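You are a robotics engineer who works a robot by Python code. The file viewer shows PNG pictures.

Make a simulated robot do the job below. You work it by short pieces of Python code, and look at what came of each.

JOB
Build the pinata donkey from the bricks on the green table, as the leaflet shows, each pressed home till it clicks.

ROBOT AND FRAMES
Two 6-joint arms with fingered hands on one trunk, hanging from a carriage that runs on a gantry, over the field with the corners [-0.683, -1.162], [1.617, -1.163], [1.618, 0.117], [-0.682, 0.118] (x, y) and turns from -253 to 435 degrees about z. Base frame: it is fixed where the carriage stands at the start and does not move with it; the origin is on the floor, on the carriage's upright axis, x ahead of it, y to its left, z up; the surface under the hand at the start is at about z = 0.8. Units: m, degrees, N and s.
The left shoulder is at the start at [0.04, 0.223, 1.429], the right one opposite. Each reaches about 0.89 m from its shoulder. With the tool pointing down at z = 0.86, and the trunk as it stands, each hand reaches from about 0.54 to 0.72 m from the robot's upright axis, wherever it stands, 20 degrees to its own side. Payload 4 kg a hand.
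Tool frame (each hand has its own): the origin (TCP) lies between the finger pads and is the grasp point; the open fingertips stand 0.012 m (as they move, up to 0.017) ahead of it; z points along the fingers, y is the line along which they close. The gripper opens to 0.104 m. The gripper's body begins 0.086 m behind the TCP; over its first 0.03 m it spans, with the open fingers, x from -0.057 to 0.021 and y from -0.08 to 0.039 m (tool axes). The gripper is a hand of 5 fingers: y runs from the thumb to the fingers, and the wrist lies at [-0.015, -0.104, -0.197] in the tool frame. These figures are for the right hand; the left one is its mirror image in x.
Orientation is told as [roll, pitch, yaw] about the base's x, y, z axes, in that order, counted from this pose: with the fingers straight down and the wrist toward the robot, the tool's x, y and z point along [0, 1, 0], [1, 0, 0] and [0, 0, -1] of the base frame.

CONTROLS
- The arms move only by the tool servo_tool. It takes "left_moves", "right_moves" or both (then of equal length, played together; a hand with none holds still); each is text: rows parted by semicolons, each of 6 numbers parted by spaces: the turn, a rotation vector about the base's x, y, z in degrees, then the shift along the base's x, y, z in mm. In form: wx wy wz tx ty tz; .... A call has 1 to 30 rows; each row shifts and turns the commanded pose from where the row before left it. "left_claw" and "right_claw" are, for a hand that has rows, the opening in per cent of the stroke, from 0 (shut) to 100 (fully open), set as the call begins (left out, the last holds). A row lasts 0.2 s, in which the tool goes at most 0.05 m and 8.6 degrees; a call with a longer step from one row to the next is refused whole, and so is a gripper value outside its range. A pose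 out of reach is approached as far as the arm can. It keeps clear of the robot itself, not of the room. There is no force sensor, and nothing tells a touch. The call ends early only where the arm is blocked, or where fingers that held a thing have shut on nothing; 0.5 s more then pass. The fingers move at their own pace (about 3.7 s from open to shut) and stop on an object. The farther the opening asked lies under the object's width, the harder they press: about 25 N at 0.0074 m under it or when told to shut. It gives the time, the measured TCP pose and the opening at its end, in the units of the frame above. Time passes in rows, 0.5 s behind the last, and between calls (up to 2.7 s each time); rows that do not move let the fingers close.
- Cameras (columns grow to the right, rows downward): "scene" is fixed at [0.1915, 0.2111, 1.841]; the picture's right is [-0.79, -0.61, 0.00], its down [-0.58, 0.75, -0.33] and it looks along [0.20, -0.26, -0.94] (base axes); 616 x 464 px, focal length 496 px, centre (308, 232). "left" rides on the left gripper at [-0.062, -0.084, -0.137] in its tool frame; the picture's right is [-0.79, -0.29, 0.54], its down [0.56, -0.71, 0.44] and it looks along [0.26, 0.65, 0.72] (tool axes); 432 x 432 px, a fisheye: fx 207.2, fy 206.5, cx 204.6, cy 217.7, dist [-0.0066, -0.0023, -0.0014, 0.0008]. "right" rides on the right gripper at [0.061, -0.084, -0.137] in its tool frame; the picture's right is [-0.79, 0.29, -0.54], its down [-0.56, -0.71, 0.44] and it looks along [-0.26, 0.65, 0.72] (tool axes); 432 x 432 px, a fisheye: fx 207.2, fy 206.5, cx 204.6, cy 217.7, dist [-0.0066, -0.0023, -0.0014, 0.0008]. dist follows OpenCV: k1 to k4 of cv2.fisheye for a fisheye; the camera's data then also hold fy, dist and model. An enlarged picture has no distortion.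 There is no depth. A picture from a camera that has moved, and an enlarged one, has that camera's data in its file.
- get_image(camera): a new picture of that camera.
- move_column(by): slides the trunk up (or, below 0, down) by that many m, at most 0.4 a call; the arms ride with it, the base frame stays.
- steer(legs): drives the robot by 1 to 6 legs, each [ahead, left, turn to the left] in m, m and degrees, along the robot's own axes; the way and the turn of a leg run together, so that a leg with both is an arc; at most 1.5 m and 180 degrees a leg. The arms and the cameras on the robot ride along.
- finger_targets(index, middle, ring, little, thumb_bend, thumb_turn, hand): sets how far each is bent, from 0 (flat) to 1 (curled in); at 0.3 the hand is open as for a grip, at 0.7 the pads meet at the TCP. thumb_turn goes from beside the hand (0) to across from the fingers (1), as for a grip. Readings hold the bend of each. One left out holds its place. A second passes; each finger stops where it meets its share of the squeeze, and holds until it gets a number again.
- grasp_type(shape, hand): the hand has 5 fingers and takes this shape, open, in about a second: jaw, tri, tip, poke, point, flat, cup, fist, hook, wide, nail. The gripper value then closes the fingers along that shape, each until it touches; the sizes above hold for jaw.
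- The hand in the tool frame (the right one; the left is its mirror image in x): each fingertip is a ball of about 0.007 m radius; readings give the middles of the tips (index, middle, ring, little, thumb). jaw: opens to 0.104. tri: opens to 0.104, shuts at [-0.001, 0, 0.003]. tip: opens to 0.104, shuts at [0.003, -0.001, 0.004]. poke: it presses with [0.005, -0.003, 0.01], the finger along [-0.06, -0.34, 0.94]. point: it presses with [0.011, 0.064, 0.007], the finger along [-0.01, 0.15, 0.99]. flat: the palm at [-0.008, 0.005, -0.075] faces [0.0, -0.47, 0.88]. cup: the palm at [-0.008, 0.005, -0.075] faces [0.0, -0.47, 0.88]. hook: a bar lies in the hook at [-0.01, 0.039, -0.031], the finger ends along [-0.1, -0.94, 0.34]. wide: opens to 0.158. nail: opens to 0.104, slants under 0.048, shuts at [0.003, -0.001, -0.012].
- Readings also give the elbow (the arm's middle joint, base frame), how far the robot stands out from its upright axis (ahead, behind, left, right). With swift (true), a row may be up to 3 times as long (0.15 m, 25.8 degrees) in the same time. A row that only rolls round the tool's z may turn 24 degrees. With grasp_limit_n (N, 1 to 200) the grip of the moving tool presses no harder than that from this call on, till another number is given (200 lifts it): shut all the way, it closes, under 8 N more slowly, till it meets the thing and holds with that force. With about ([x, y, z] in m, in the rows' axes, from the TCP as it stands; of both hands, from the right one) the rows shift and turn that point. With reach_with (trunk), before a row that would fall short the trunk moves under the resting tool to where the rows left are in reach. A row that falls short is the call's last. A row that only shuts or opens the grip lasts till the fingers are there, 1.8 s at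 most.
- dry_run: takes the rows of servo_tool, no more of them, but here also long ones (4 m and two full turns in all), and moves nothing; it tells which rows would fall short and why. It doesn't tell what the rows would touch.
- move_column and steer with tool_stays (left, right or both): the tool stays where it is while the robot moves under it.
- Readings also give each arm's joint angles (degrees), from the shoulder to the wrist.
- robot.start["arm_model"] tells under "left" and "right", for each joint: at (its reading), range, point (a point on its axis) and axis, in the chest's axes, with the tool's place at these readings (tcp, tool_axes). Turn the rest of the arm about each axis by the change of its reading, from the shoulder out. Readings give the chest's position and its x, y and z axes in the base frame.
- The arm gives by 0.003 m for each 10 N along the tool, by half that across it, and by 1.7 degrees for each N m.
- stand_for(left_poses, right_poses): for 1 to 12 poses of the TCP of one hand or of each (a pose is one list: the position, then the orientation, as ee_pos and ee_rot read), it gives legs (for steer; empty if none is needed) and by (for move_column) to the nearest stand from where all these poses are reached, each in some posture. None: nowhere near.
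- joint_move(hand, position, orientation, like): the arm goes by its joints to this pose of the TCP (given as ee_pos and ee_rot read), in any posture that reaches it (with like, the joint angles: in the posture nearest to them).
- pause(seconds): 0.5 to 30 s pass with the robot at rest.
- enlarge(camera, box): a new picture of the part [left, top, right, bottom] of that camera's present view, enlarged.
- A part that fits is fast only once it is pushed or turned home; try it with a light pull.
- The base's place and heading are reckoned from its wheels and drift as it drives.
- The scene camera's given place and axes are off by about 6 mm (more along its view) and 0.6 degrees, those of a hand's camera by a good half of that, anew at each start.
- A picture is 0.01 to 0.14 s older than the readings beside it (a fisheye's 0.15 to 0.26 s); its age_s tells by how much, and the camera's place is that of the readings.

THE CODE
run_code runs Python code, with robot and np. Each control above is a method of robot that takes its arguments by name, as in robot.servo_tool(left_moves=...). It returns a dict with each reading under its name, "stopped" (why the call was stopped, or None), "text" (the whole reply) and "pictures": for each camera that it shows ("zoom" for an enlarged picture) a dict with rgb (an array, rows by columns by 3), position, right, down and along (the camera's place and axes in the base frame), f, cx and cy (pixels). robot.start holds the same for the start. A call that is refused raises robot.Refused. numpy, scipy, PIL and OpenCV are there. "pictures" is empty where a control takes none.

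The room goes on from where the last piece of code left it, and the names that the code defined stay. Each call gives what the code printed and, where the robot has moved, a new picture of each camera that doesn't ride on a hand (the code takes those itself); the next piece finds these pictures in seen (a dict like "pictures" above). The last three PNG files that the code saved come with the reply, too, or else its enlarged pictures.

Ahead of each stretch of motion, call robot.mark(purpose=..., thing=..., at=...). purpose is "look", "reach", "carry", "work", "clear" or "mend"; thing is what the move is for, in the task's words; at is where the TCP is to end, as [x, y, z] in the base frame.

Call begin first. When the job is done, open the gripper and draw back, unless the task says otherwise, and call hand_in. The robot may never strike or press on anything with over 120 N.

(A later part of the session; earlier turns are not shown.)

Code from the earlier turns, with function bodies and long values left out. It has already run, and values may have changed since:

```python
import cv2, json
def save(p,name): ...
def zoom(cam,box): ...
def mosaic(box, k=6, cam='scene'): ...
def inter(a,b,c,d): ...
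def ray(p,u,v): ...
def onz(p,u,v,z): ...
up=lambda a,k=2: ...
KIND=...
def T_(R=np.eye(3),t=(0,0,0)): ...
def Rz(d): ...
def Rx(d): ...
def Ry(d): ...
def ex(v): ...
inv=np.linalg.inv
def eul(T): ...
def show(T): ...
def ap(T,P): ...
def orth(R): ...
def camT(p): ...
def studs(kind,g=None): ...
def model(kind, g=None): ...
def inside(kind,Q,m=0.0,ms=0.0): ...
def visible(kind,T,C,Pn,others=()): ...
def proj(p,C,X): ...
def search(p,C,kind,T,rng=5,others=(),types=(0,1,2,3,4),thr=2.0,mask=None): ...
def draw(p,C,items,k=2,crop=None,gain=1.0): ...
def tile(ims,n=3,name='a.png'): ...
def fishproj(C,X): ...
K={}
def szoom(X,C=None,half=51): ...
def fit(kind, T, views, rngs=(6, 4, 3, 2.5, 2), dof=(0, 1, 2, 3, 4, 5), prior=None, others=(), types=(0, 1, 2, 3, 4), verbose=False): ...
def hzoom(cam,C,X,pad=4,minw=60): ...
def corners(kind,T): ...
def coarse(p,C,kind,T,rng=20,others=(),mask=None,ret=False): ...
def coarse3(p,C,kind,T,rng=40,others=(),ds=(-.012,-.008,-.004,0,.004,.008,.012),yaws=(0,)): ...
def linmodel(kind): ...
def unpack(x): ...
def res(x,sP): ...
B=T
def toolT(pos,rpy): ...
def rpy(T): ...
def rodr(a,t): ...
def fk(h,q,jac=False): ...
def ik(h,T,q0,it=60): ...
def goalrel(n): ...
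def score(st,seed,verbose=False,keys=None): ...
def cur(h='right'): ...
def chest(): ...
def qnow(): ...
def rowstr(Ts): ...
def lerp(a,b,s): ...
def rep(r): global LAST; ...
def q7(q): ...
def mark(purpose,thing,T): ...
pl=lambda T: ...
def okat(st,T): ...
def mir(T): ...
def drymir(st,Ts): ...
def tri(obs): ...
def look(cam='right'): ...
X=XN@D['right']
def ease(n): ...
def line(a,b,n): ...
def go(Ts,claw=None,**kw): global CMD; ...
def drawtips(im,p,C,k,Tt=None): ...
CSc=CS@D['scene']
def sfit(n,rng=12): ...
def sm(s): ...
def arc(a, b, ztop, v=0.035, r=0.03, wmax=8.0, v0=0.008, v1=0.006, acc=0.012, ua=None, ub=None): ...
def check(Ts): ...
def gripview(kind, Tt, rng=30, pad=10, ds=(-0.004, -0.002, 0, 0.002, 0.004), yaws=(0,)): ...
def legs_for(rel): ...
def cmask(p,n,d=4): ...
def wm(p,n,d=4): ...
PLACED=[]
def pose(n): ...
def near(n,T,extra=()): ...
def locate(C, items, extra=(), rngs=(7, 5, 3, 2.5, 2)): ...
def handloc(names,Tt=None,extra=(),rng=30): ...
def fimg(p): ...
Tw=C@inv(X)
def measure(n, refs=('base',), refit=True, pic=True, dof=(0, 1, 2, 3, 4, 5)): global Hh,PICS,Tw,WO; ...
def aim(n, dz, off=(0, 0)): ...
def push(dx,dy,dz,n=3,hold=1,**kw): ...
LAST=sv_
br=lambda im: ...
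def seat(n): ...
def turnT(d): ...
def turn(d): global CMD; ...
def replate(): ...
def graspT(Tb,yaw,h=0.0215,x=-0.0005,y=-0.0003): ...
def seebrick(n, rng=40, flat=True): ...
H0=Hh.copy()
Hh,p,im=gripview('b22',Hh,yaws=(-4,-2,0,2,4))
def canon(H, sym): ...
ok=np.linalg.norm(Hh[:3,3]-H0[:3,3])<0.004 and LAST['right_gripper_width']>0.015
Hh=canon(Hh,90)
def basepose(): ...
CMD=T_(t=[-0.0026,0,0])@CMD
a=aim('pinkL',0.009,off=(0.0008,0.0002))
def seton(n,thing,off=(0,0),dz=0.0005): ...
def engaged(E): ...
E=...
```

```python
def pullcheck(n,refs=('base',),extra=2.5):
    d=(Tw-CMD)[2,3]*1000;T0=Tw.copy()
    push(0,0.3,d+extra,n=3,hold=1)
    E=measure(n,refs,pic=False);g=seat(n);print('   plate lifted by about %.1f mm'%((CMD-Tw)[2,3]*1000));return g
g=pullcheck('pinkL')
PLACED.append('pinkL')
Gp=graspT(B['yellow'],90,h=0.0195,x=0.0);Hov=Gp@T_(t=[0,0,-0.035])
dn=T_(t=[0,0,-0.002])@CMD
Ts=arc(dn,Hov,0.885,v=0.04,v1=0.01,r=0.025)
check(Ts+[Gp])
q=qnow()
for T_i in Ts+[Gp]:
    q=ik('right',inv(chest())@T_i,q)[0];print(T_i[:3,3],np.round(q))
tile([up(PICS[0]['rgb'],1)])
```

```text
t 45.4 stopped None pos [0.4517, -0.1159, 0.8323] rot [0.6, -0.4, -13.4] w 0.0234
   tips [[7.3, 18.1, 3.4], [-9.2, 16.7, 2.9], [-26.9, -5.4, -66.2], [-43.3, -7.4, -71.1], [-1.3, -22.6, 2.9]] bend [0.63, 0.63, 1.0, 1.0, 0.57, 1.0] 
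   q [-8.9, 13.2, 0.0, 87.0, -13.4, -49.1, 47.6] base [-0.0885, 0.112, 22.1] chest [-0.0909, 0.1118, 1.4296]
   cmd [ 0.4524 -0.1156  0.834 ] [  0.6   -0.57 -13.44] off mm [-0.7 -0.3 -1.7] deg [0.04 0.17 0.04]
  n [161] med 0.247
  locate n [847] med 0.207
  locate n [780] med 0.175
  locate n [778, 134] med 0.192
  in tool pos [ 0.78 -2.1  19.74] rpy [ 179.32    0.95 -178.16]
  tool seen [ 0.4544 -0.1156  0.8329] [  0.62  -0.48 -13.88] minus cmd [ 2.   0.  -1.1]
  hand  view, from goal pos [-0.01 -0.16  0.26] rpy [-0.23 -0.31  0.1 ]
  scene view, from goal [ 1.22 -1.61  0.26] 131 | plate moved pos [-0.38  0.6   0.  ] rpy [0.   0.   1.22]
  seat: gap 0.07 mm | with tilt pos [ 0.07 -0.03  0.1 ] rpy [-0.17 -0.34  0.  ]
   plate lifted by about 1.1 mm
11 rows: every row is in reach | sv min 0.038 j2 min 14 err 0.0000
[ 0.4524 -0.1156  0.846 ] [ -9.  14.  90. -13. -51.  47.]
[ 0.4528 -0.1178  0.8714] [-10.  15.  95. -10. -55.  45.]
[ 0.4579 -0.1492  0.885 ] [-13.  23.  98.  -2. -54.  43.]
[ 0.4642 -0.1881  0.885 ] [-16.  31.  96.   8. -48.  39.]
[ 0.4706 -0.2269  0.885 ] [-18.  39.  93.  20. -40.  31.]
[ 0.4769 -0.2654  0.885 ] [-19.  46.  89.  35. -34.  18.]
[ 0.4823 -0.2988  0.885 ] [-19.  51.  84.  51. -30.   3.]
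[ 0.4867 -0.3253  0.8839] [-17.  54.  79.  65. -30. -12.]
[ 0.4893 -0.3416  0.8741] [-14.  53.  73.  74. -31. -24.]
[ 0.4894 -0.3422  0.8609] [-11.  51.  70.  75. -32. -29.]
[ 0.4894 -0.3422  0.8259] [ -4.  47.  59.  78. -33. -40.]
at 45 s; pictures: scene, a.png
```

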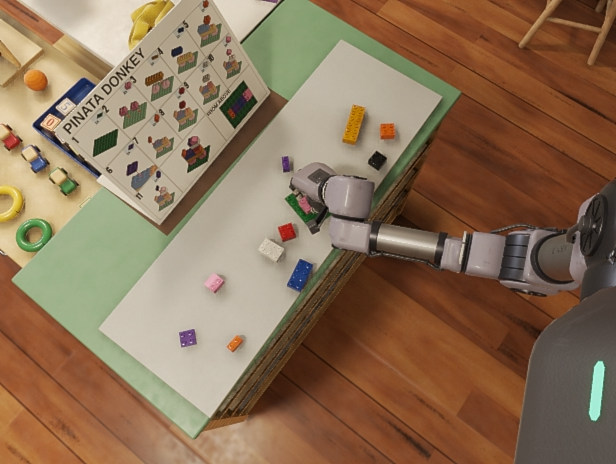

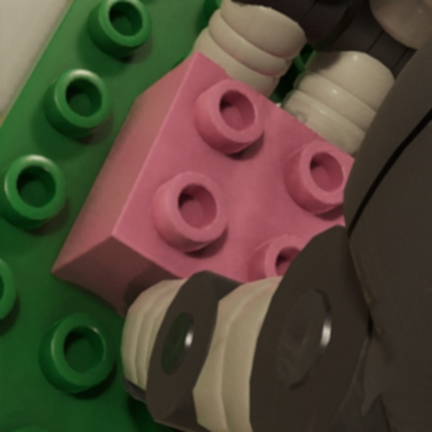

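```python
mark('clear','pink 2x2 brick (hind leg)',dn)
go([dn]*3,claw=44)
mark('reach','yellow 2x6 brick',Gp)
go(Ts)
q=replate();Tb,im=seebrick('yellow')
def flat(T): return T_(Rz(eul(T)[2]),T[:3,3])
def drawbuild(q,k=2.4): 
    im=draw(q,CSc,[(K[m],pose(m)) for m in PLACED],k=k,gain=1.2);h,w=im.shape[:2];return im[h//2-500:h//2+364,w//2-432:w//2+432]
if np.linalg.norm((Tb-B['yellow'])[:3,3])<0.007:
    Tb=flat(Tb);Gp=graspT(Tb,90,h=0.020,x=0.0)
    go(line(CMD,Gp,4)+[Gp])
    Hh,p,im=gripview('b62',inv(CMD)@Tb)
tile([drawbuild(q),im],2)
```

```text
t 46.4 stopped None pos [0.4512, -0.1157, 0.8328] rot [0.6, -0.3, -13.3] w 0.0391
   tips [[7.6, 25.3, 3.1], [-10.7, 25.1, 4.2], [-27.1, -6.4, -64.3], [-42.8, -8.3, -68.8], [-1.1, -29.2, 2.7]] bend [0.56, 0.56, 1.0, 1.0, 0.56, 1.0] 
   q [-8.9, 13.2, 0.0, 86.7, -13.5, -48.9, 47.7] base [-0.0885, 0.112, 22.1] chest [-0.0908, 0.1118, 1.4298]
   cmd [ 0.4524 -0.1156  0.832 ] [  0.6   -0.57 -13.44] off mm [-1.2 -0.1  0.8] deg [0.06 0.27 0.14]
t 49.0 stopped None pos [0.4886, -0.3434, 0.8586] rot [-0.1, 0.2, 21.1] w 0.0475
   tips [[7.6, 30.2, 2.9], [-10.2, 30.3, 3.0], [-26.5, -7.1, -55.7], [-41.8, -9.1, -61.8], [-0.7, -30.7, 2.9]] bend [0.53, 0.53, 0.95, 0.96, 0.5, 1.0] 
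   q [-11.3, 51.2, 0.0, 69.7, 74.3, -32.1, -28.4] base [-0.0885, 0.112, 22.1] chest [-0.0908, 0.1118, 1.4298]
   cmd [ 0.4894 -0.3422  0.8609] [ 0.    0.   21.18] off mm [-0.8 -1.2 -2.3] deg [-0.17  0.15 -0.08]
  n [1488] med 0.162
plate moved pos [ 0.86 -1.28  0.  ] rpy [0.  0.  1.1] now pos [ 442.7  -145.52  806.42] rpy [   0.      0.   -104.72]
  n [401] med 0.206
yellow seen pos [ 488.97 -342.31  807.21] rpy [ -0.13  -0.13 -68.83] | expected pos [ 489.14 -342.3   806.42] rpy [  0.     0.   -68.82]
t 50.1 stopped None pos [0.4884, -0.3424, 0.8276] rot [-0.1, 0.1, 21.2] w 0.0475
   tips [[7.6, 30.2, 2.9], [-10.2, 30.3, 3.0], [-26.5, -7.1, -55.7], [-41.8, -9.1, -61.8], [-0.7, -30.7, 2.9]] bend [0.53, 0.53, 0.95, 0.96, 0.5, 1.0] 
   q [-5.2, 46.7, 0.0, 60.7, 76.5, -33.1, -38.3] base [-0.0885, 0.112, 22.1] chest [-0.0908, 0.1119, 1.4298]
   cmd [ 0.4892 -0.3422  0.8272] [ 0.    0.   21.17] off mm [-0.8 -0.2  0.4] deg [-0.13  0.06  0.03]
  n [387] med 0.163
in tool: pos [-0.02  0.42 22.67] axis tilt [ 0.03 -0.12] yaw 0.07
at 50 s; pictures: scene, a.png
```

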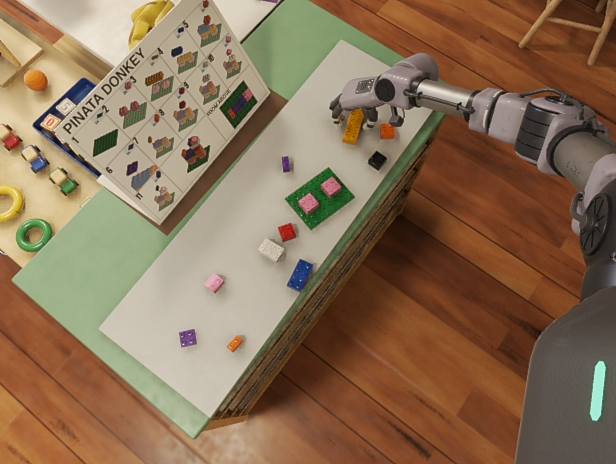

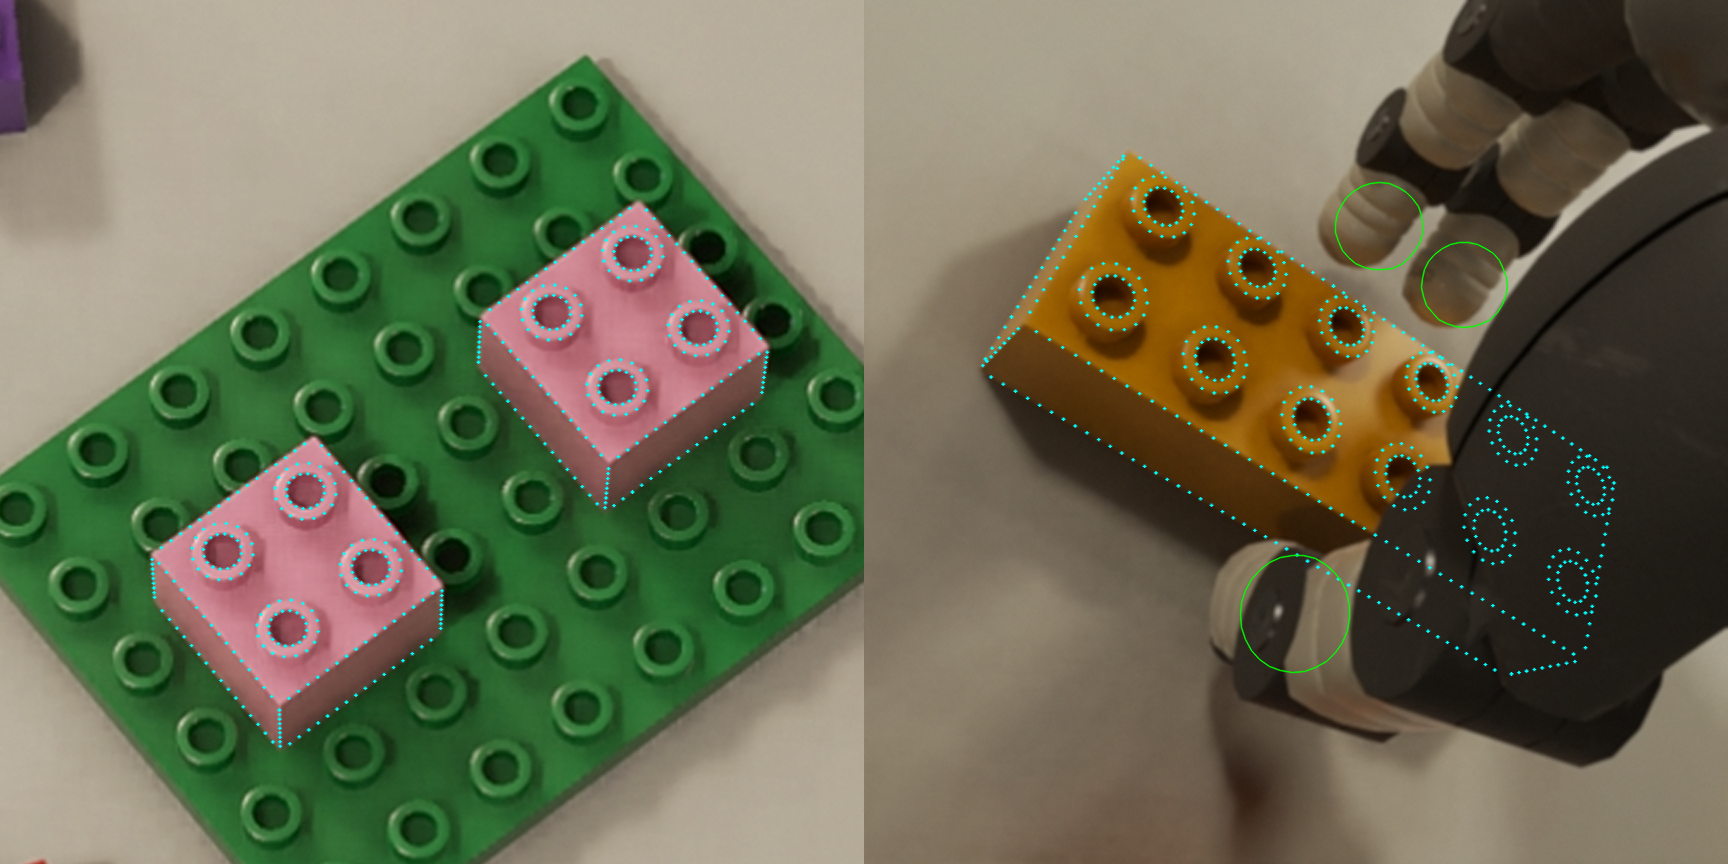

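```python
def closeon(n,sym,h,x=0.0,y=-0.3e-3,rows=6,**kw):
    global Hh
    d=Hh[:3,3]-[x,y,h]
    if np.abs(d).max()>0.001:
        t=CMD@T_(t=d);Hh=T_(t=-d)@Hh;go([t]*rows,claw=0,**kw)
    else: go([CMD],claw=0,**kw)
    H0=Hh.copy();Hh,p,im=gripview(K[n],Hh,yaws=(-4,-2,0,2,4))
    ok=np.linalg.norm(Hh[:3,3]-H0[:3,3])<0.004 and LAST['right_gripper_width']>0.012 and np.degrees(np.arccos(-Hh[2,2]))<4
    Hh=canon(Hh,sym);tile([up(look()['rgb']),im],2);return ok
def carry(n,thing,ztop,dz=0.011,refs=('base',)):
    Tgt=T_(t=-OFF)@B['base']@goalrel(n)@inv(Hh);Hov=T_(t=[0,0,dz])@Tgt
    Ts=arc(CMD,Hov,ztop,v=0.04,r=0.025)+[Hov]*2
    if check(Ts):
        mark('carry',thing,Tgt);go(Ts);return measure(n,refs)
OFF=np.array([0.0006,-0.0001,0.0])
if closeon('yellow',180,0.0207):
    E=carry('yellow','yellow 2x6 brick',0.885)
```

```text
t 51.7 stopped None pos [0.4881, -0.3429, 0.8242] rot [-0.2, 0.2, 21.1] w 0.0293
   tips [[6.6, 19.7, 2.8], [-9.9, 19.9, 4.0], [-26.1, -6.9, -57.8], [-41.6, -9.4, -64.0], [-0.8, -21.2, 1.5]] bend [0.61, 0.61, 0.97, 0.98, 0.58, 1.0] 
   q [-4.4, 46.3, 0.0, 59.7, 76.8, -33.2, -39.3] base [-0.0885, 0.112, 22.1] chest [-0.0908, 0.1118, 1.4298]
   cmd [ 0.4899 -0.342   0.8252] [ 0.    0.   21.17] off mm [-1.8 -0.9 -1. ] deg [-0.26  0.11 -0.07]
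  n [364] med 0.177
in tool: pos [ 0.78 -0.83 18.8 ] axis tilt [-0.08 -0.02] yaw 0.28
12 rows: every row is in reach | sv min 0.039 j2 min 18 err 0.0000
t 54.2 stopped None pos [0.4431, -0.1472, 0.8622] rot [-0.2, 0.2, -14.9] w 0.0238
   tips [[7.3, 19.0, 3.9], [-10.2, 19.8, 4.2], [-26.9, -4.1, -66.2], [-43.0, -6.8, -70.8], [-0.4, -20.9, 3.1]] bend [0.61, 0.61, 1.0, 1.0, 0.58, 1.0] 
   q [-12.9, 18.6, 0.0, 94.6, -9.2, -54.4, 49.3] base [-0.0885, 0.112, 22.1] chest [-0.0908, 0.1118, 1.4298]
   cmd [ 0.4427 -0.1464  0.8619] [ -0.08   0.02 -15.  ] off mm [ 0.4 -0.8  0.3] deg [-0.07  0.2   0.1 ]
  n [345] med 0.181
  locate n [874] med 0.19
  locate n [846] med 0.184
  locate n [850, 532] med 0.162
  in tool pos [ 0.6  -0.08 18.73] rpy [ 179.47    0.1  -179.39]
  tool seen [ 0.4434 -0.1467  0.8618] [ -0.08   0.35 -14.9 ] minus cmd [ 0.7 -0.4 -0.1]
  hand  view, from goal pos [ 0.42  0.78 10.92] rpy [-0.88 -0.18 -0.79]
  scene view, from goal [ 0.37  0.79 10.92] 313 | plate moved pos [-0.01 -0.01  0.  ] rpy [ 0.  0. -0.]
at 54 s; pictures: scene, a.png
```

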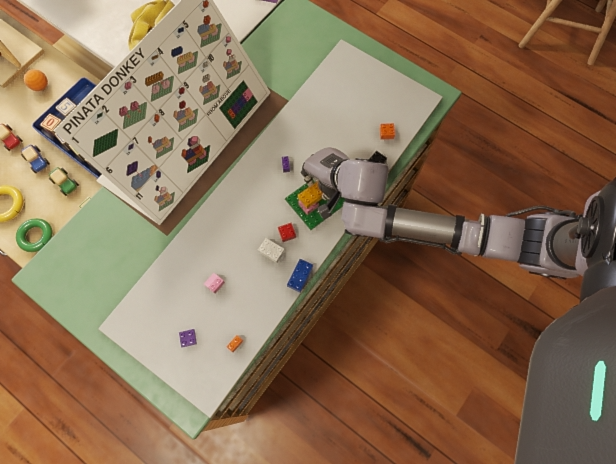

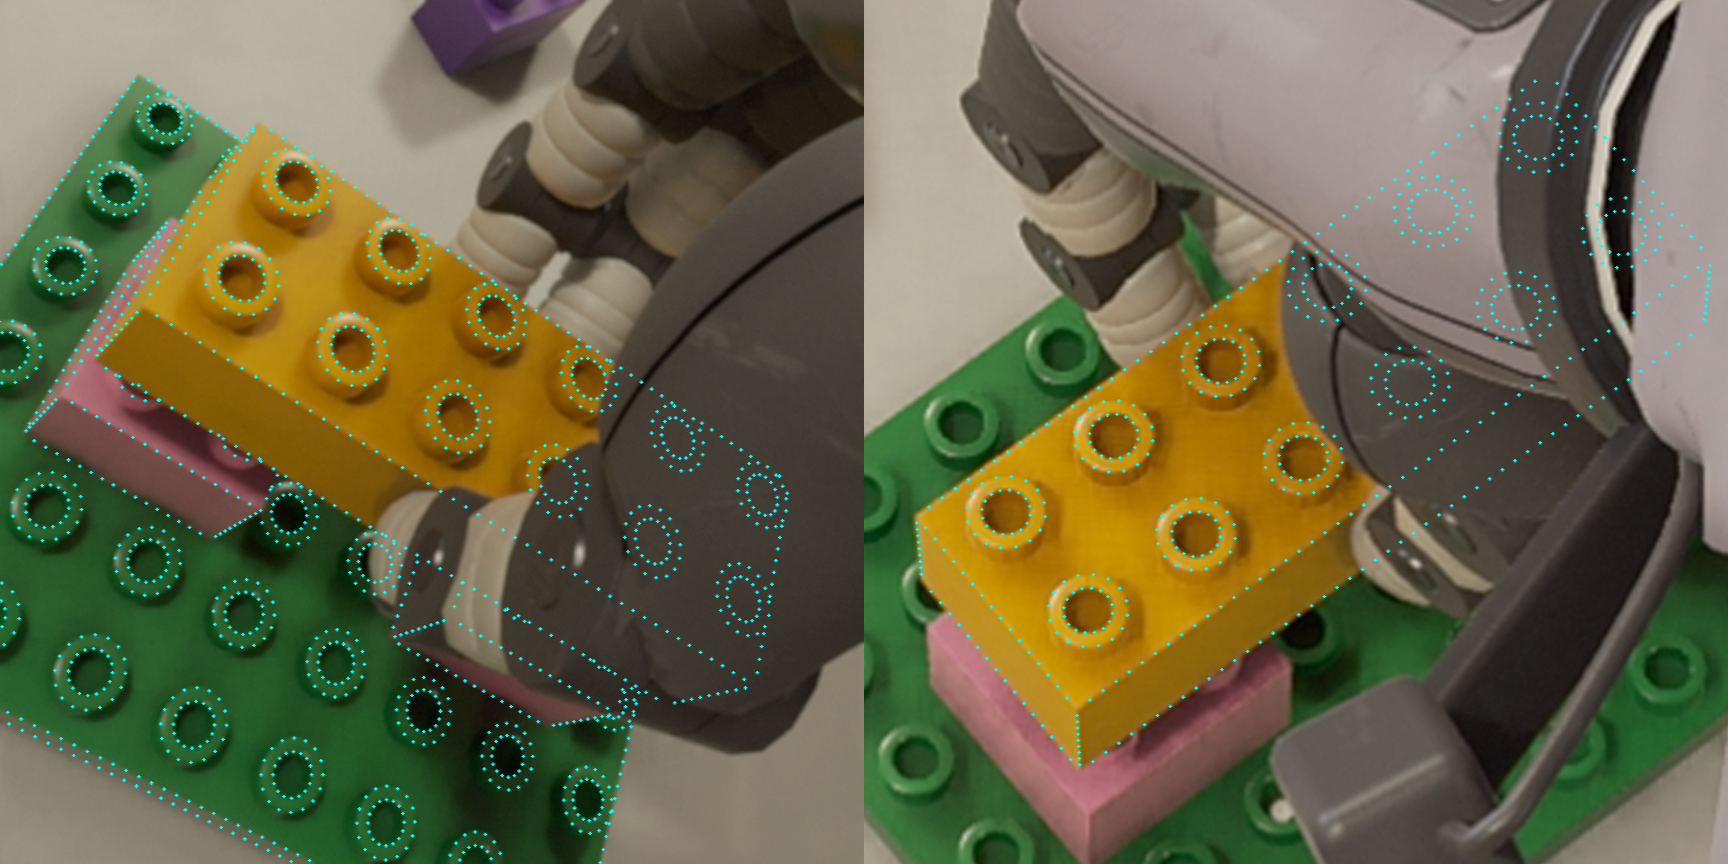

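```python
seton('yellow','yellow 2x6 brick')
E=measure('yellow')
if engaged(E):
    push(0,-0.8,-15,n=5);E=measure('yellow');seat('yellow')
```

```text
t 55.3 stopped None pos [0.4415, -0.1469, 0.8536] rot [0.0, -0.7, -14.3] w 0.0238
   tips [[7.3, 19.0, 3.9], [-10.2, 19.8, 4.2], [-26.9, -4.1, -66.2], [-43.0, -6.8, -70.8], [-0.4, -20.9, 3.1]] bend [0.61, 0.61, 1.0, 1.0, 0.58, 1.0] 
   q [-13.2, 17.9, 0.0, 92.9, -10.5, -51.6, 49.7] base [-0.0886, 0.112, 22.1] chest [-0.0908, 0.1117, 1.4299]
   cmd [ 0.4418 -0.1458  0.8515] [  0.09  -0.86 -14.22] off mm [-0.3 -1.1  2.1] deg [-0.04  0.18 -0.08]
  n [346] med 0.203
  locate n [803] med 0.148
  locate n [788] med 0.145
  locate n [790, 536] med 0.148
  in tool pos [ 0.58 -0.04 18.66] rpy [ 179.34    0.04 -179.59]
  tool seen [ 0.4426 -0.1461  0.8543] [  0.01  -0.48 -14.23] minus cmd [ 0.8 -0.3  2.8]
  hand  view, from goal pos [-0.01  0.15  3.51] rpy [-0.18 -0.03  0.08]
  scene view, from goal [-0.05 -0.01  3.51] 320 | plate moved pos [-0.04 -0.1   0.  ] rpy [ 0.    0.   -0.08]
t 56.6 stopped None pos [0.4424, -0.1469, 0.8465] rot [-0.1, -1.0, -14.1] w 0.0253
   tips [[6.5, 16.9, 2.8], [-9.9, 16.9, 1.3], [-26.9, -4.1, -66.2], [-43.0, -6.8, -70.8], [0.5, -23.1, 3.2]] bend [0.63, 0.63, 1.0, 1.0, 0.57, 1.0] 
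   q [-12.8, 17.4, 0.0, 91.2, -11.4, -50.0, 49.9] base [-0.0885, 0.112, 22.1] chest [-0.0903, 0.1112, 1.43]
   cmd [ 0.4411 -0.1456  0.8365] [  0.09  -0.86 -14.22] off mm [ 1.3 -1.3 10. ] deg [-0.22 -0.09  0.11]
  n [335] med 0.226
  locate n [737] med 0.915
  locate n [768] med 0.158
  locate n [767, 519] med 0.158
  in tool pos [ 0.27 -1.42 16.2 ] rpy [ 179.34    0.02 -179.45]
  tool seen [ 0.4443 -0.1462  0.848 ] [  0.07  -0.87 -14.11] minus cmd [ 3.2 -0.7 11.5]
  hand  view, from goal pos [ 0.02  0.51 -0.38] rpy [0.2  0.06 0.07]
  scene view, from goal [ 0.06  0.33 -0.38] 315 | plate moved pos [-0.09 -0.04  0.  ] rpy [ 0.   0.  -0.1]
  seat: gap 0.21 mm | with tilt pos [ 0.03 -0.06  0.2 ] rpy [-0.33 -0.17  0.  ]
at 57 s; pictures: scene, a.png
```

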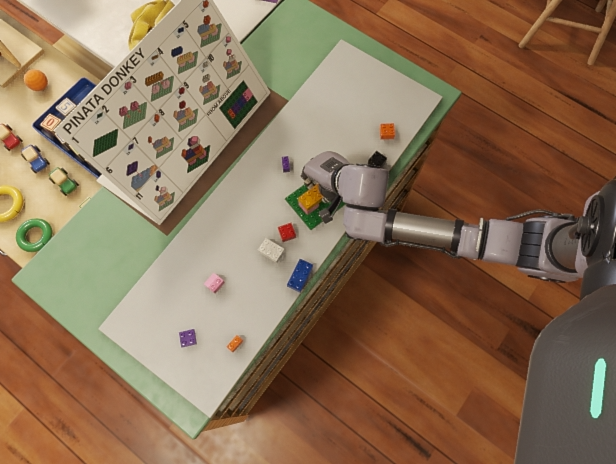

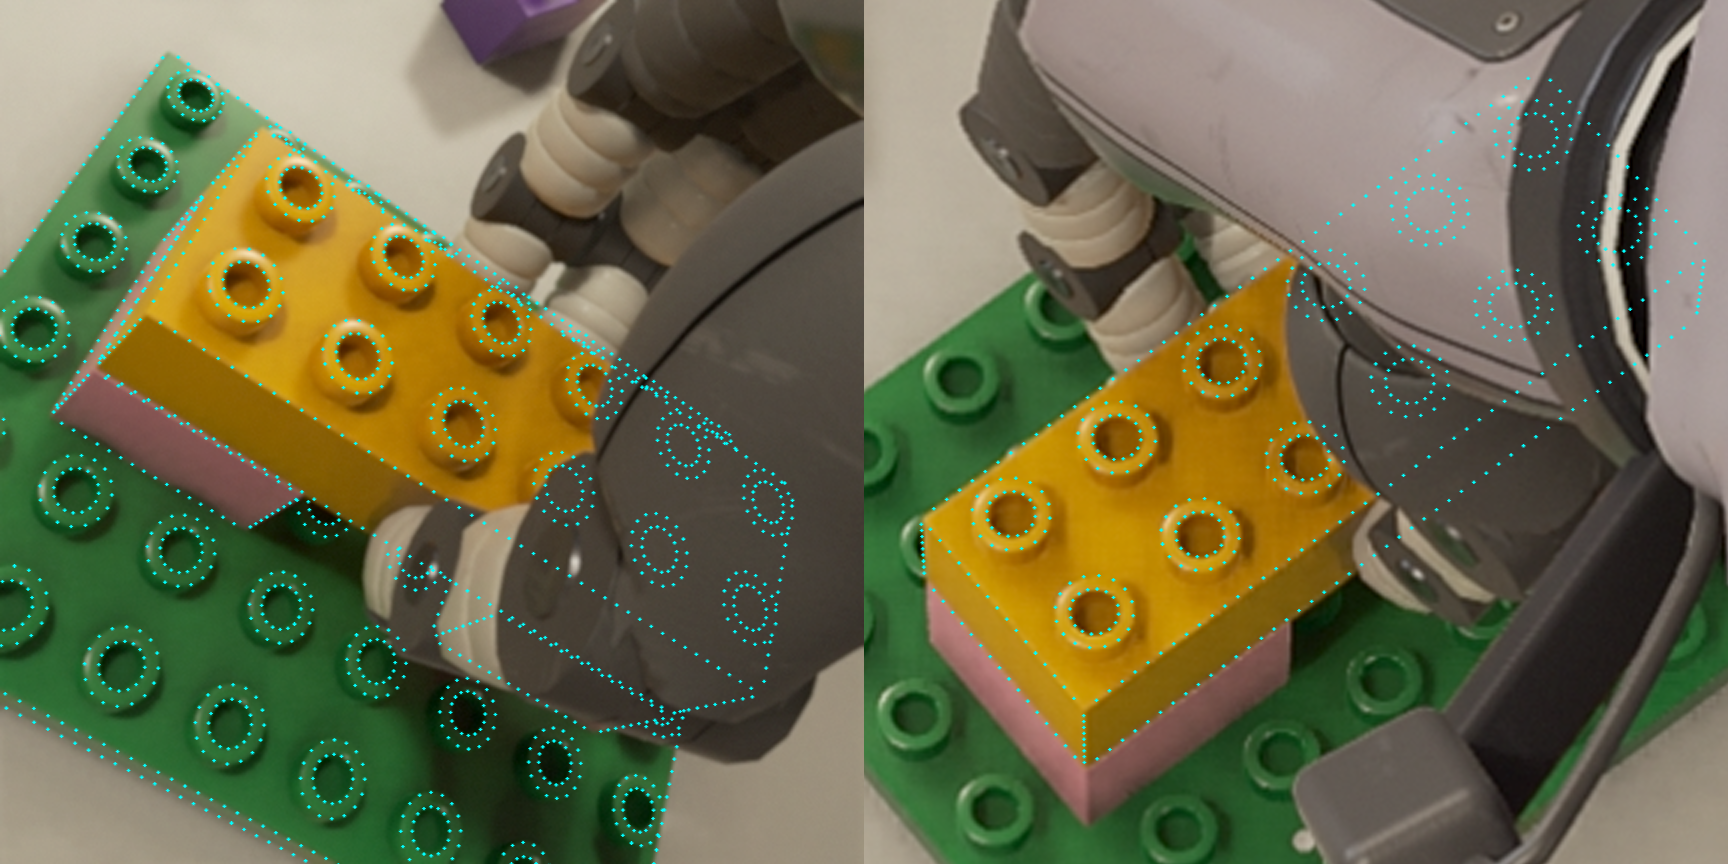

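```python
def seam(n,w=36):
    nx=KIND[K[n]][0];P_=ap(B['base']@goalrel(n),[[-nx*0.008+0.004,-0.014,0]])
    return up(br(hzoom('right',Tw@X,P_,pad=0,minw=w)['rgb']))
s1=seam('yellow')
push(0,0,-3,n=1,hold=1);E=measure('yellow',pic=False);seat('yellow')
tile([s1,seam('yellow')],2)
```

```text
t 57.0 stopped None pos [0.4434, -0.1475, 0.8445] rot [0.0, -1.1, -14.2] w 0.0255
   tips [[6.5, 16.9, 2.8], [-9.9, 16.9, 1.3], [-26.9, -4.1, -66.2], [-43.0, -6.8, -70.8], [-1.1, -22.6, 3.0]] bend [0.63, 0.64, 1.0, 1.0, 0.57, 1.0] 
   q [-12.7, 17.1, 0.0, 90.6, -11.7, -49.5, 49.9] base [-0.0885, 0.112, 22.1] chest [-0.0901, 0.1111, 1.4299]
   cmd [ 0.4411 -0.1456  0.8335] [  0.09  -0.86 -14.22] off mm [ 2.3 -1.9 11. ] deg [-0.14 -0.21  0.02]
  n [333] med 0.189
  locate n [742] med 0.932
  locate n [776] med 0.155
  locate n [776, 494] med 0.151
  in tool pos [ 0.17 -1.7  13.88] rpy [ 179.31    0.1  -179.45]
  tool seen [ 0.4446 -0.1463  0.8457] [  0.11  -0.89 -14.08] minus cmd [ 3.5 -0.7 12.2]
  hand  view, from goal pos [ 0.05  0.51 -0.32] rpy [0.2  0.02 0.1 ]
  scene view, from goal [ 0.05  0.33 -0.32] 306 | plate moved pos [-0.1  -0.03  0.  ] rpy [ 0.    0.   -0.11]
  seat: gap 0.24 mm | with tilt pos [ 0.04 -0.05  0.26] rpy [-0.27 -0.18  0.  ]
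at 57 s; pictures: scene, a.png
```

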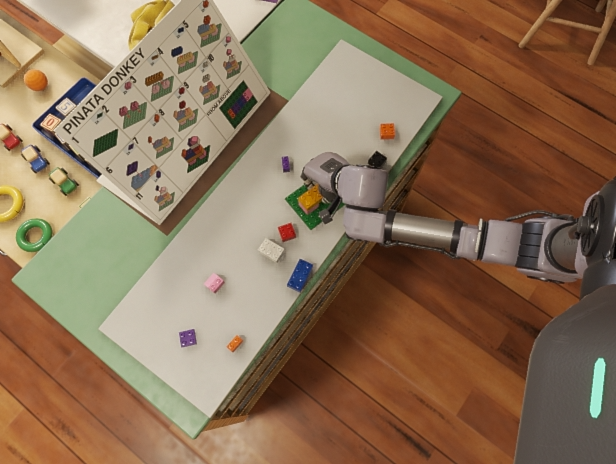

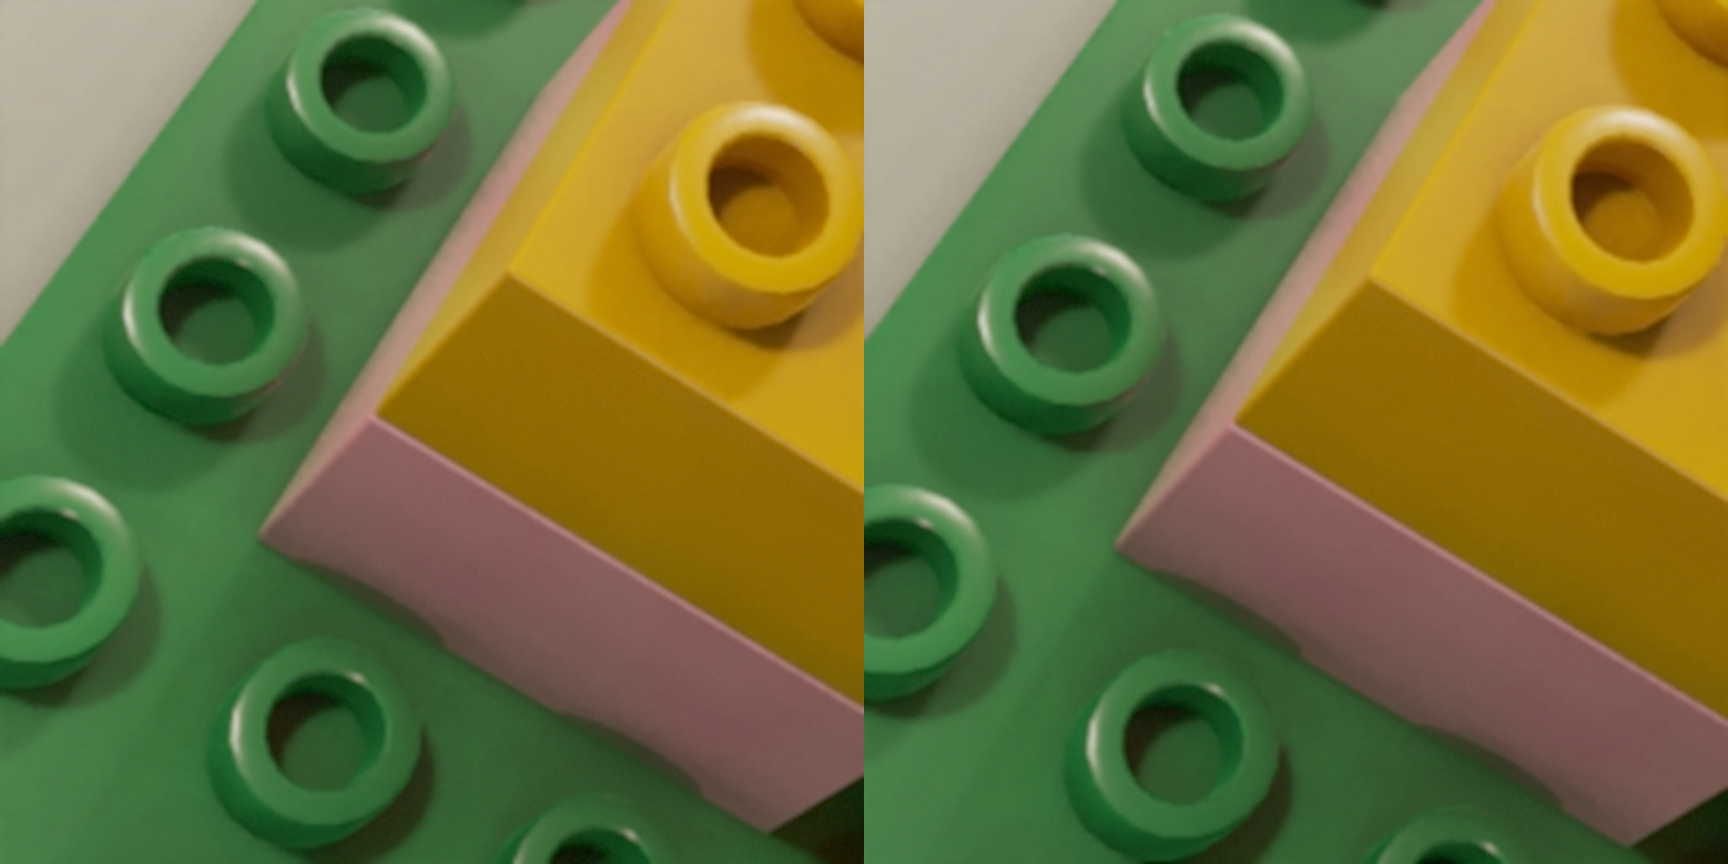

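```python
import matplotlib; matplotlib.use('Agg')
```

```text
Traceback (most recent call last):
  File "code51", line 2, in <module>
    import matplotlib; matplotlib.use('Agg')
    ^^^^^^^^^^^^^^^^^
ModuleNotFoundError: No module named 'matplotlib'
at 57 s; pictures: none, as the robot has not moved
```

```python
def face(C,x0,x1,z0,z1,side=-1,k=25,p=None):
    xs=np.arange(x0,x1,1/k);zs=np.arange(z1,z0,-1/k);Xm,Zm=np.meshgrid(xs,zs)
    Pw=ap(B['base'],np.stack([Xm,0*Xm+side*15.71,Zm+6.5],-1)/1000)
    if p is None: p=hzoom('right',C,Pw[[0,0,-1,-1],[0,-1,0,-1]],pad=2,minw=30)
    u=proj(p,C,Pw).astype(np.float32);im=cv2.remap(p['rgb'],u[...,0],u[...,1],cv2.INTER_CUBIC)
    pr=im.astype(float).mean(1);g=np.linalg.norm(np.gradient(cv2.GaussianBlur(pr,(1,0),sigmaX=0.01,sigmaY=1.5),axis=0),axis=1)
    pk=[(round(float(zs[i]),2),round(float(g[i]),1)) for i in range(1,len(g)-1) if g[i]>g[i-1] and g[i]>=g[i+1] and g[i]>0.5]
    im=br(im)
    for l in range(7):
        r=int((z1-l*19.2)*k)
        if 0<=r<len(zs): im[r,:40]=(0,255,255)
    return im,pk
C=PICS[3]
im,pk=face(C,-46,-24,-3,42,k=20);print(pk)
tile([im])
```

```text
[(39.4, 0.7), (38.25, 6.6), (19.55, 8.4), (18.9, 5.5), (2.1, 1.0), (0.2, 1.2), (-0.85, 0.6)]
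at 57 s; pictures: a.png
```

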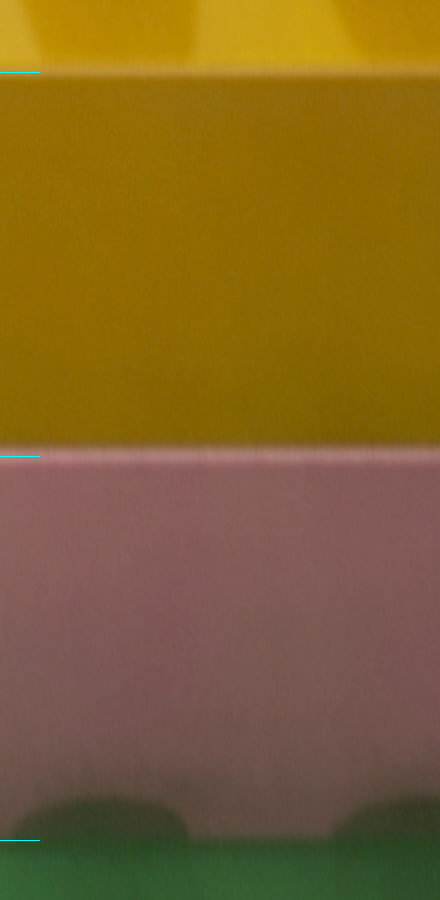

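```python
def release(n,thing,claw=44,dz=-0.002):
    dn=T_(t=[0,0,dz])@CMD;mark('clear',thing,dn);go([dn]*3,claw=claw)
    if n not in PLACED: PLACED.append(n)
def approach(n,thing,yaw,h,ztop,x=0.0,hov=0.035,claw=None,extra=np.eye(4)):
    global Hh,Tb
    Gp=graspT(B[n],yaw,h=h,x=x)@extra;Hov=T_(t=[0,0,hov])@Gp
    Ts=arc(CMD,Hov,ztop,v=0.04,v1=0.008,r=0.025)+[Hov]
    if not check(Ts+[Gp]): return False
    mark('reach',thing,Gp);go(Ts,claw=claw)
    try: q=replate()
    except Exception as e: print(e);q=szoom(B['base'][:3,3],CSc)
    Tb,im=seebrick(n);ok=np.linalg.norm((Tb-B[n])[:3,3])<0.007
    if ok:
        Tb=flat(Tb);Gp=graspT(Tb,yaw,h=h,x=x)@extra
        go(line(CMD,Gp,4)+[Gp]*2)
        Hh,p,im=gripview(K[n],inv(CMD)@Tb)
    tile([drawbuild(q),im],2);return ok
g=pullcheck('yellow',extra=2.0)
if g<0.0005:
    release('yellow','yellow 2x6 brick')
    T3,k_,_=sfit('blue');print(k_,(T3-B['blue'])[:3,3])
    approach('blue','blue 2x4 brick',90,0.0205,0.895,x=-0.0005)
```

```text
t 58.0 stopped None pos [0.4399, -0.1474, 0.8462] rot [0.0, -0.6, -14.4] w 0.0239
   tips [[6.8, 18.6, 3.9], [-9.7, 17.9, 2.8], [-26.9, -4.1, -66.2], [-43.0, -6.8, -70.8], [-1.1, -22.6, 3.0]] bend [0.62, 0.62, 1.0, 1.0, 0.57, 1.0] 
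   q [-13.1, 17.6, 0.0, 91.8, -11.0, -50.8, 49.9] base [-0.0886, 0.112, 22.1] chest [-0.0909, 0.1118, 1.4296]
   cmd [ 0.4414 -0.1456  0.8477] [  0.09  -0.86 -14.22] off mm [-1.5 -1.8 -1.5] deg [-0.02  0.28 -0.18]
  n [337] med 0.207
  locate n [799] med 0.2
  locate n [771] med 0.168
  locate n [776, 476] med 0.17
  in tool pos [ 0.09 -1.13 14.64] rpy [ 179.25   -0.01 -179.52]
  tool seen [ 0.444  -0.146   0.8465] [ -0.02  -0.99 -14.18] minus cmd [ 2.6 -0.4 -1.2]
  hand  view, from goal pos [ 0.08  0.48 -0.28] rpy [0.24 0.01 0.07]
  scene view, from goal [ 1.33 -0.73 -0.28] 312 | plate moved pos [-0.17 -1.9   0.  ] rpy [ 0.    0.   -0.02]
  seat: gap 0.24 mm | with tilt pos [ 0.03 -0.04  0.26] rpy [-0.2  -0.15  0.  ]
   plate lifted by about 1.2 mm
t 59.1 stopped None pos [0.44, -0.1465, 0.8445] rot [0.1, -0.5, -14.4] w 0.0411
   tips [[7.7, 26.5, 3.3], [-9.9, 25.9, 2.7], [-26.0, -5.7, -63.5], [-43.5, -8.4, -67.9], [-0.2, -31.0, 3.4]] bend [0.55, 0.55, 1.0, 1.0, 0.56, 1.0] 
   q [-12.9, 17.4, 0.0, 91.2, -11.1, -50.5, 49.8] base [-0.0885, 0.112, 22.1] chest [-0.0908, 0.1118, 1.4298]
   cmd [ 0.4414 -0.1456  0.8457] [  0.09  -0.86 -14.22] off mm [-1.4 -0.9 -1.2] deg [ 0.1   0.35 -0.18]
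409 [0.0001 0.     0.    ]
12 rows: every row is in reach | sv min 0.077 j2 min -7 err 0.0000
t 61.6 stopped None pos [0.3658, 0.0251, 0.8605] rot [0.0, 0.3, 11.4] w 0.0473
   tips [[7.3, 29.8, 3.4], [-9.8, 29.3, 2.9], [-26.3, -7.5, -55.2], [-41.4, -9.8, -61.8], [-0.2, -31.0, 3.4]] bend [0.52, 0.53, 0.95, 0.96, 0.52, 1.0] 
   q [-15.3, -6.9, 0.0, 103.3, -13.6, -51.8, 11.6] base [-0.0885, 0.112, 22.1] chest [-0.0908, 0.1118, 1.4298]
   cmd [0.3681 0.0256 0.8619] [ 0.    0.   11.55] off mm [-2.3 -0.5 -1.4] deg [-0.06  0.29 -0.15]
  n [1155] med 0.152
plate moved pos [ 0.75 -3.16  0.  ] rpy [ 0.    0.   -0.63] now pos [ 439.45 -145.44  806.42] rpy [   0.      0.   -105.35]
  n [292] med 0.14
blue seen pos [368.34  25.8  806.48] rpy [  0.08  -0.14 -78.51] | expected pos [367.88  25.05 806.42] rpy [  0.     0.   -78.45]
t 63.0 stopped None pos [0.3664, 0.0247, 0.8263] rot [0.0, 0.3, 11.4] w 0.0473
   tips [[7.3, 29.8, 3.4], [-9.8, 29.3, 2.9], [-26.3, -7.5, -55.2], [-41.4, -9.8, -61.8], [-0.2, -31.0, 3.4]] bend [0.52, 0.53, 0.95, 0.96, 0.52, 1.0] 
   q [-14.3, -6.2, 0.0, 95.9, -14.5, -45.6, 14.0] base [-0.0885, 0.112, 22.1] chest [-0.0908, 0.1118, 1.4298]
   cmd [0.3685 0.0263 0.827 ] [ 0.    0.   11.49] off mm [-2.1 -1.6 -0.7] deg [-0.06  0.29 -0.09]
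  n [281] med 0.197
in tool: pos [-0.57 -1.   20.55] axis tilt [ 0.12 -0.3 ] yaw 0.08
at 63 s; pictures: scene, a.png
```

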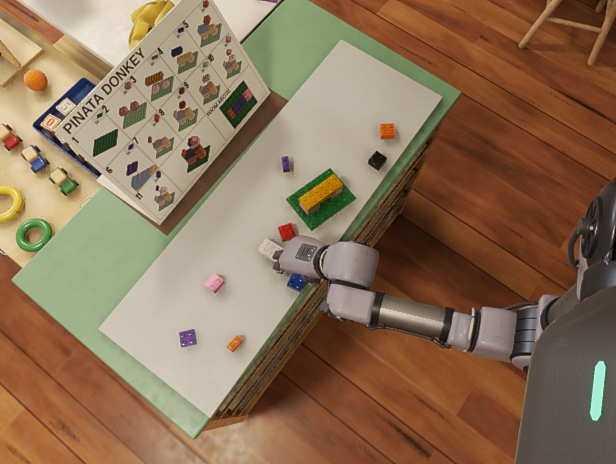

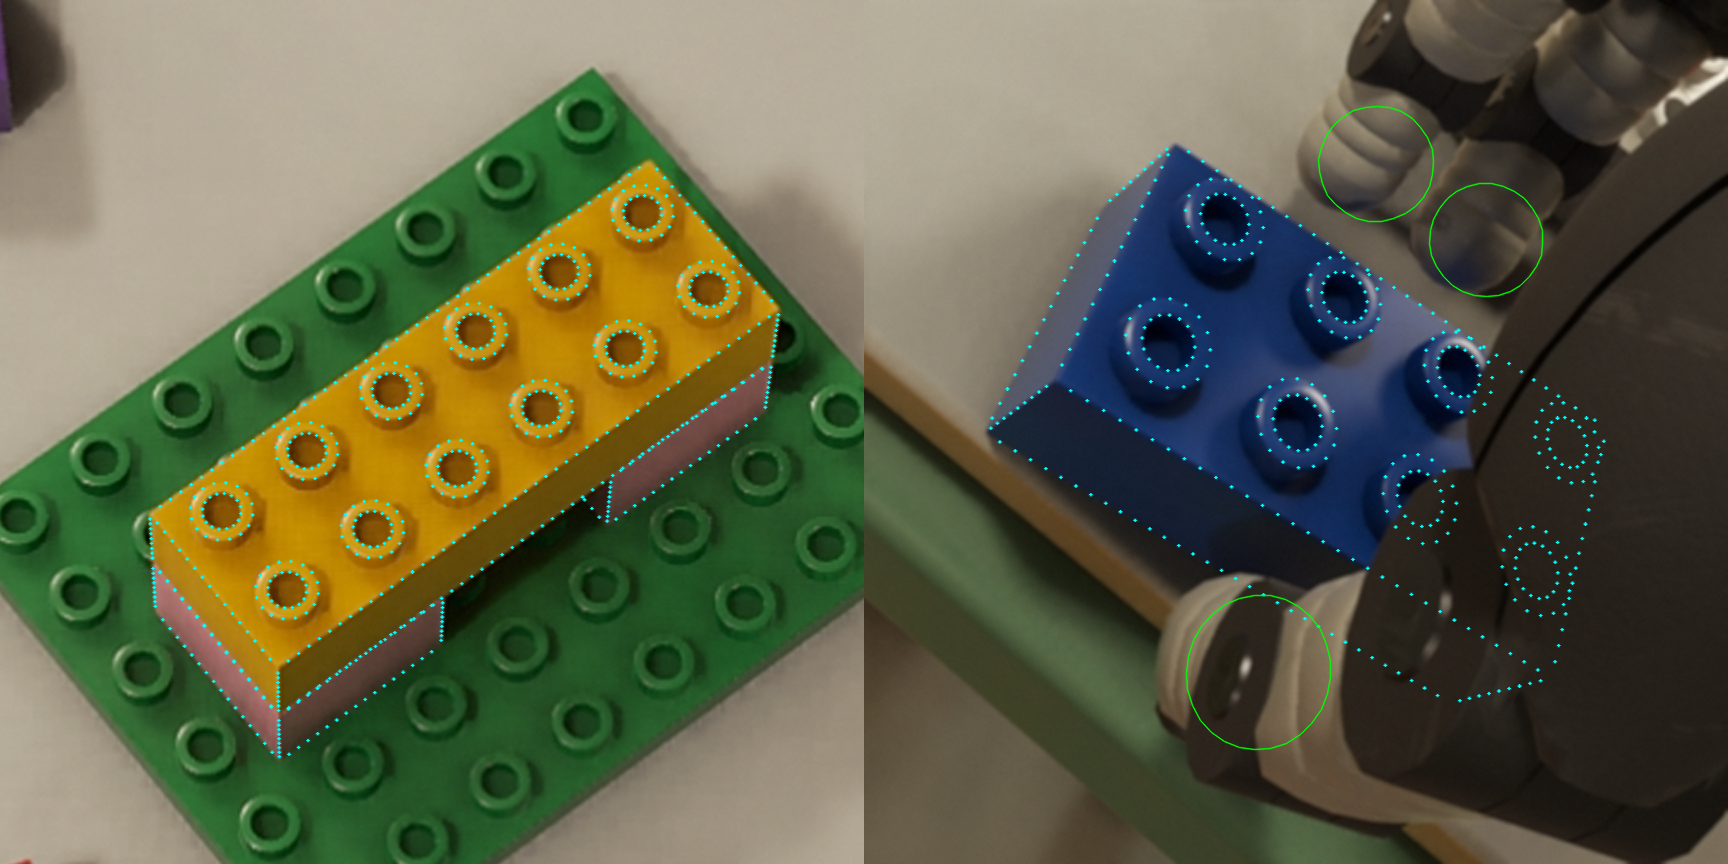

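```python
def sceneseat(names):
    q=szoom(B['base'][:3,3]+[0,0,0.04],CSc)
    for n in names:
        a,ob=fit(K[n],pose(n),[(wm(q,n,2),CSc)],dof=(5,),rngs=(3,2,2),others=near(n,pose(n)));print('  ',n,'gap by scene %.2f'%((a-pose(n))[2,3]*1000),len(ob[0][0]))
    return q
q=sceneseat(PLACED)
print(face(CSc,-45,-20,-3,42,k=10,p=q)[1]);print(face(CSc,20,45,-3,42,k=10,p=q)[1])
if closeon('blue',180,0.0205,x=-0.0005):
    E=carry('blue','blue 2x4 brick',0.905)
```

```text
pinkR gap by scene 1.02 30
   pinkL gap by scene 0.32 44
   yellow gap by scene 0.12 603
[(38.0, 5.9), (35.8, 0.6), (19.9, 2.0), (18.1, 0.8), (4.9, 0.6), (-0.2, 0.8)]
[(38.2, 3.5), (20.0, 2.2), (18.0, 0.8), (5.0, 0.6), (-0.0, 1.9)]
t 64.7 stopped None pos [0.3662, 0.0247, 0.826] rot [0.0, 0.3, 11.4] w 0.0262
   tips [[7.0, 20.4, 2.9], [-9.8, 20.3, 3.5], [-26.3, -7.3, -59.7], [-41.4, -9.5, -64.2], [0.0, -19.4, 2.4]] bend [0.61, 0.6, 0.98, 0.99, 0.59, 1.0] 
   q [-14.4, -6.2, 0.0, 95.9, -14.5, -45.5, 14.1] base [-0.0885, 0.112, 22.1] chest [-0.0908, 0.1118, 1.4298]
   cmd [0.3685 0.0263 0.827 ] [ 0.    0.   11.49] off mm [-2.3 -1.6 -1. ] deg [-0.06  0.29 -0.09]
  n [267] med 0.191
in tool: pos [-0.6   0.88 19.8 ] axis tilt [-0.47  0.92] yaw -0.35
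12 rows: every row is in reach | sv min 0.081 j2 min -7 err 0.0000
t 67.3 stopped None pos [0.4401, -0.1306, 0.88] rot [-0.5, -0.7, -14.9] w 0.0255
   tips [[7.0, 20.4, 2.9], [-9.8, 20.3, 3.5], [-27.0, -3.2, -65.7], [-43.5, -8.2, -70.3], [0.0, -19.4, 2.4]] bend [0.61, 0.6, 1.0, 1.0, 0.59, 1.0] 
   q [-12.8, 16.4, 0.0, 98.7, -11.6, -58.3, 48.4] base [-0.0885, 0.112, 22.1] chest [-0.0908, 0.1118, 1.4298]
   cmd [ 0.4421 -0.1289  0.8821] [ -0.47  -0.92 -15.01] off mm [-2.  -1.7 -2.1] deg [0.03 0.22 0.11]
  n [238] med 0.165
  locate n [892] med 0.189
  locate n [871] med 0.169
  locate n [874, 215] med 0.183
  in tool pos [-0.6   1.04 20.27] rpy [ 179.7    -0.54 -179.76]
  tool seen [ 0.4418 -0.1294  0.8818] [ -0.35  -0.44 -14.89] minus cmd [-0.3 -0.6 -0.3]
  hand  view, from goal pos [ 0.65 -0.74 10.2 ] rpy [0.14 0.18 0.23]
  scene view, from goal [ 0.76 -1.07 10.2 ] 211 | plate moved pos [ 0.   -0.01  0.  ] rpy [0.   0.   0.01]
at 67 s; pictures: scene, a.png
```

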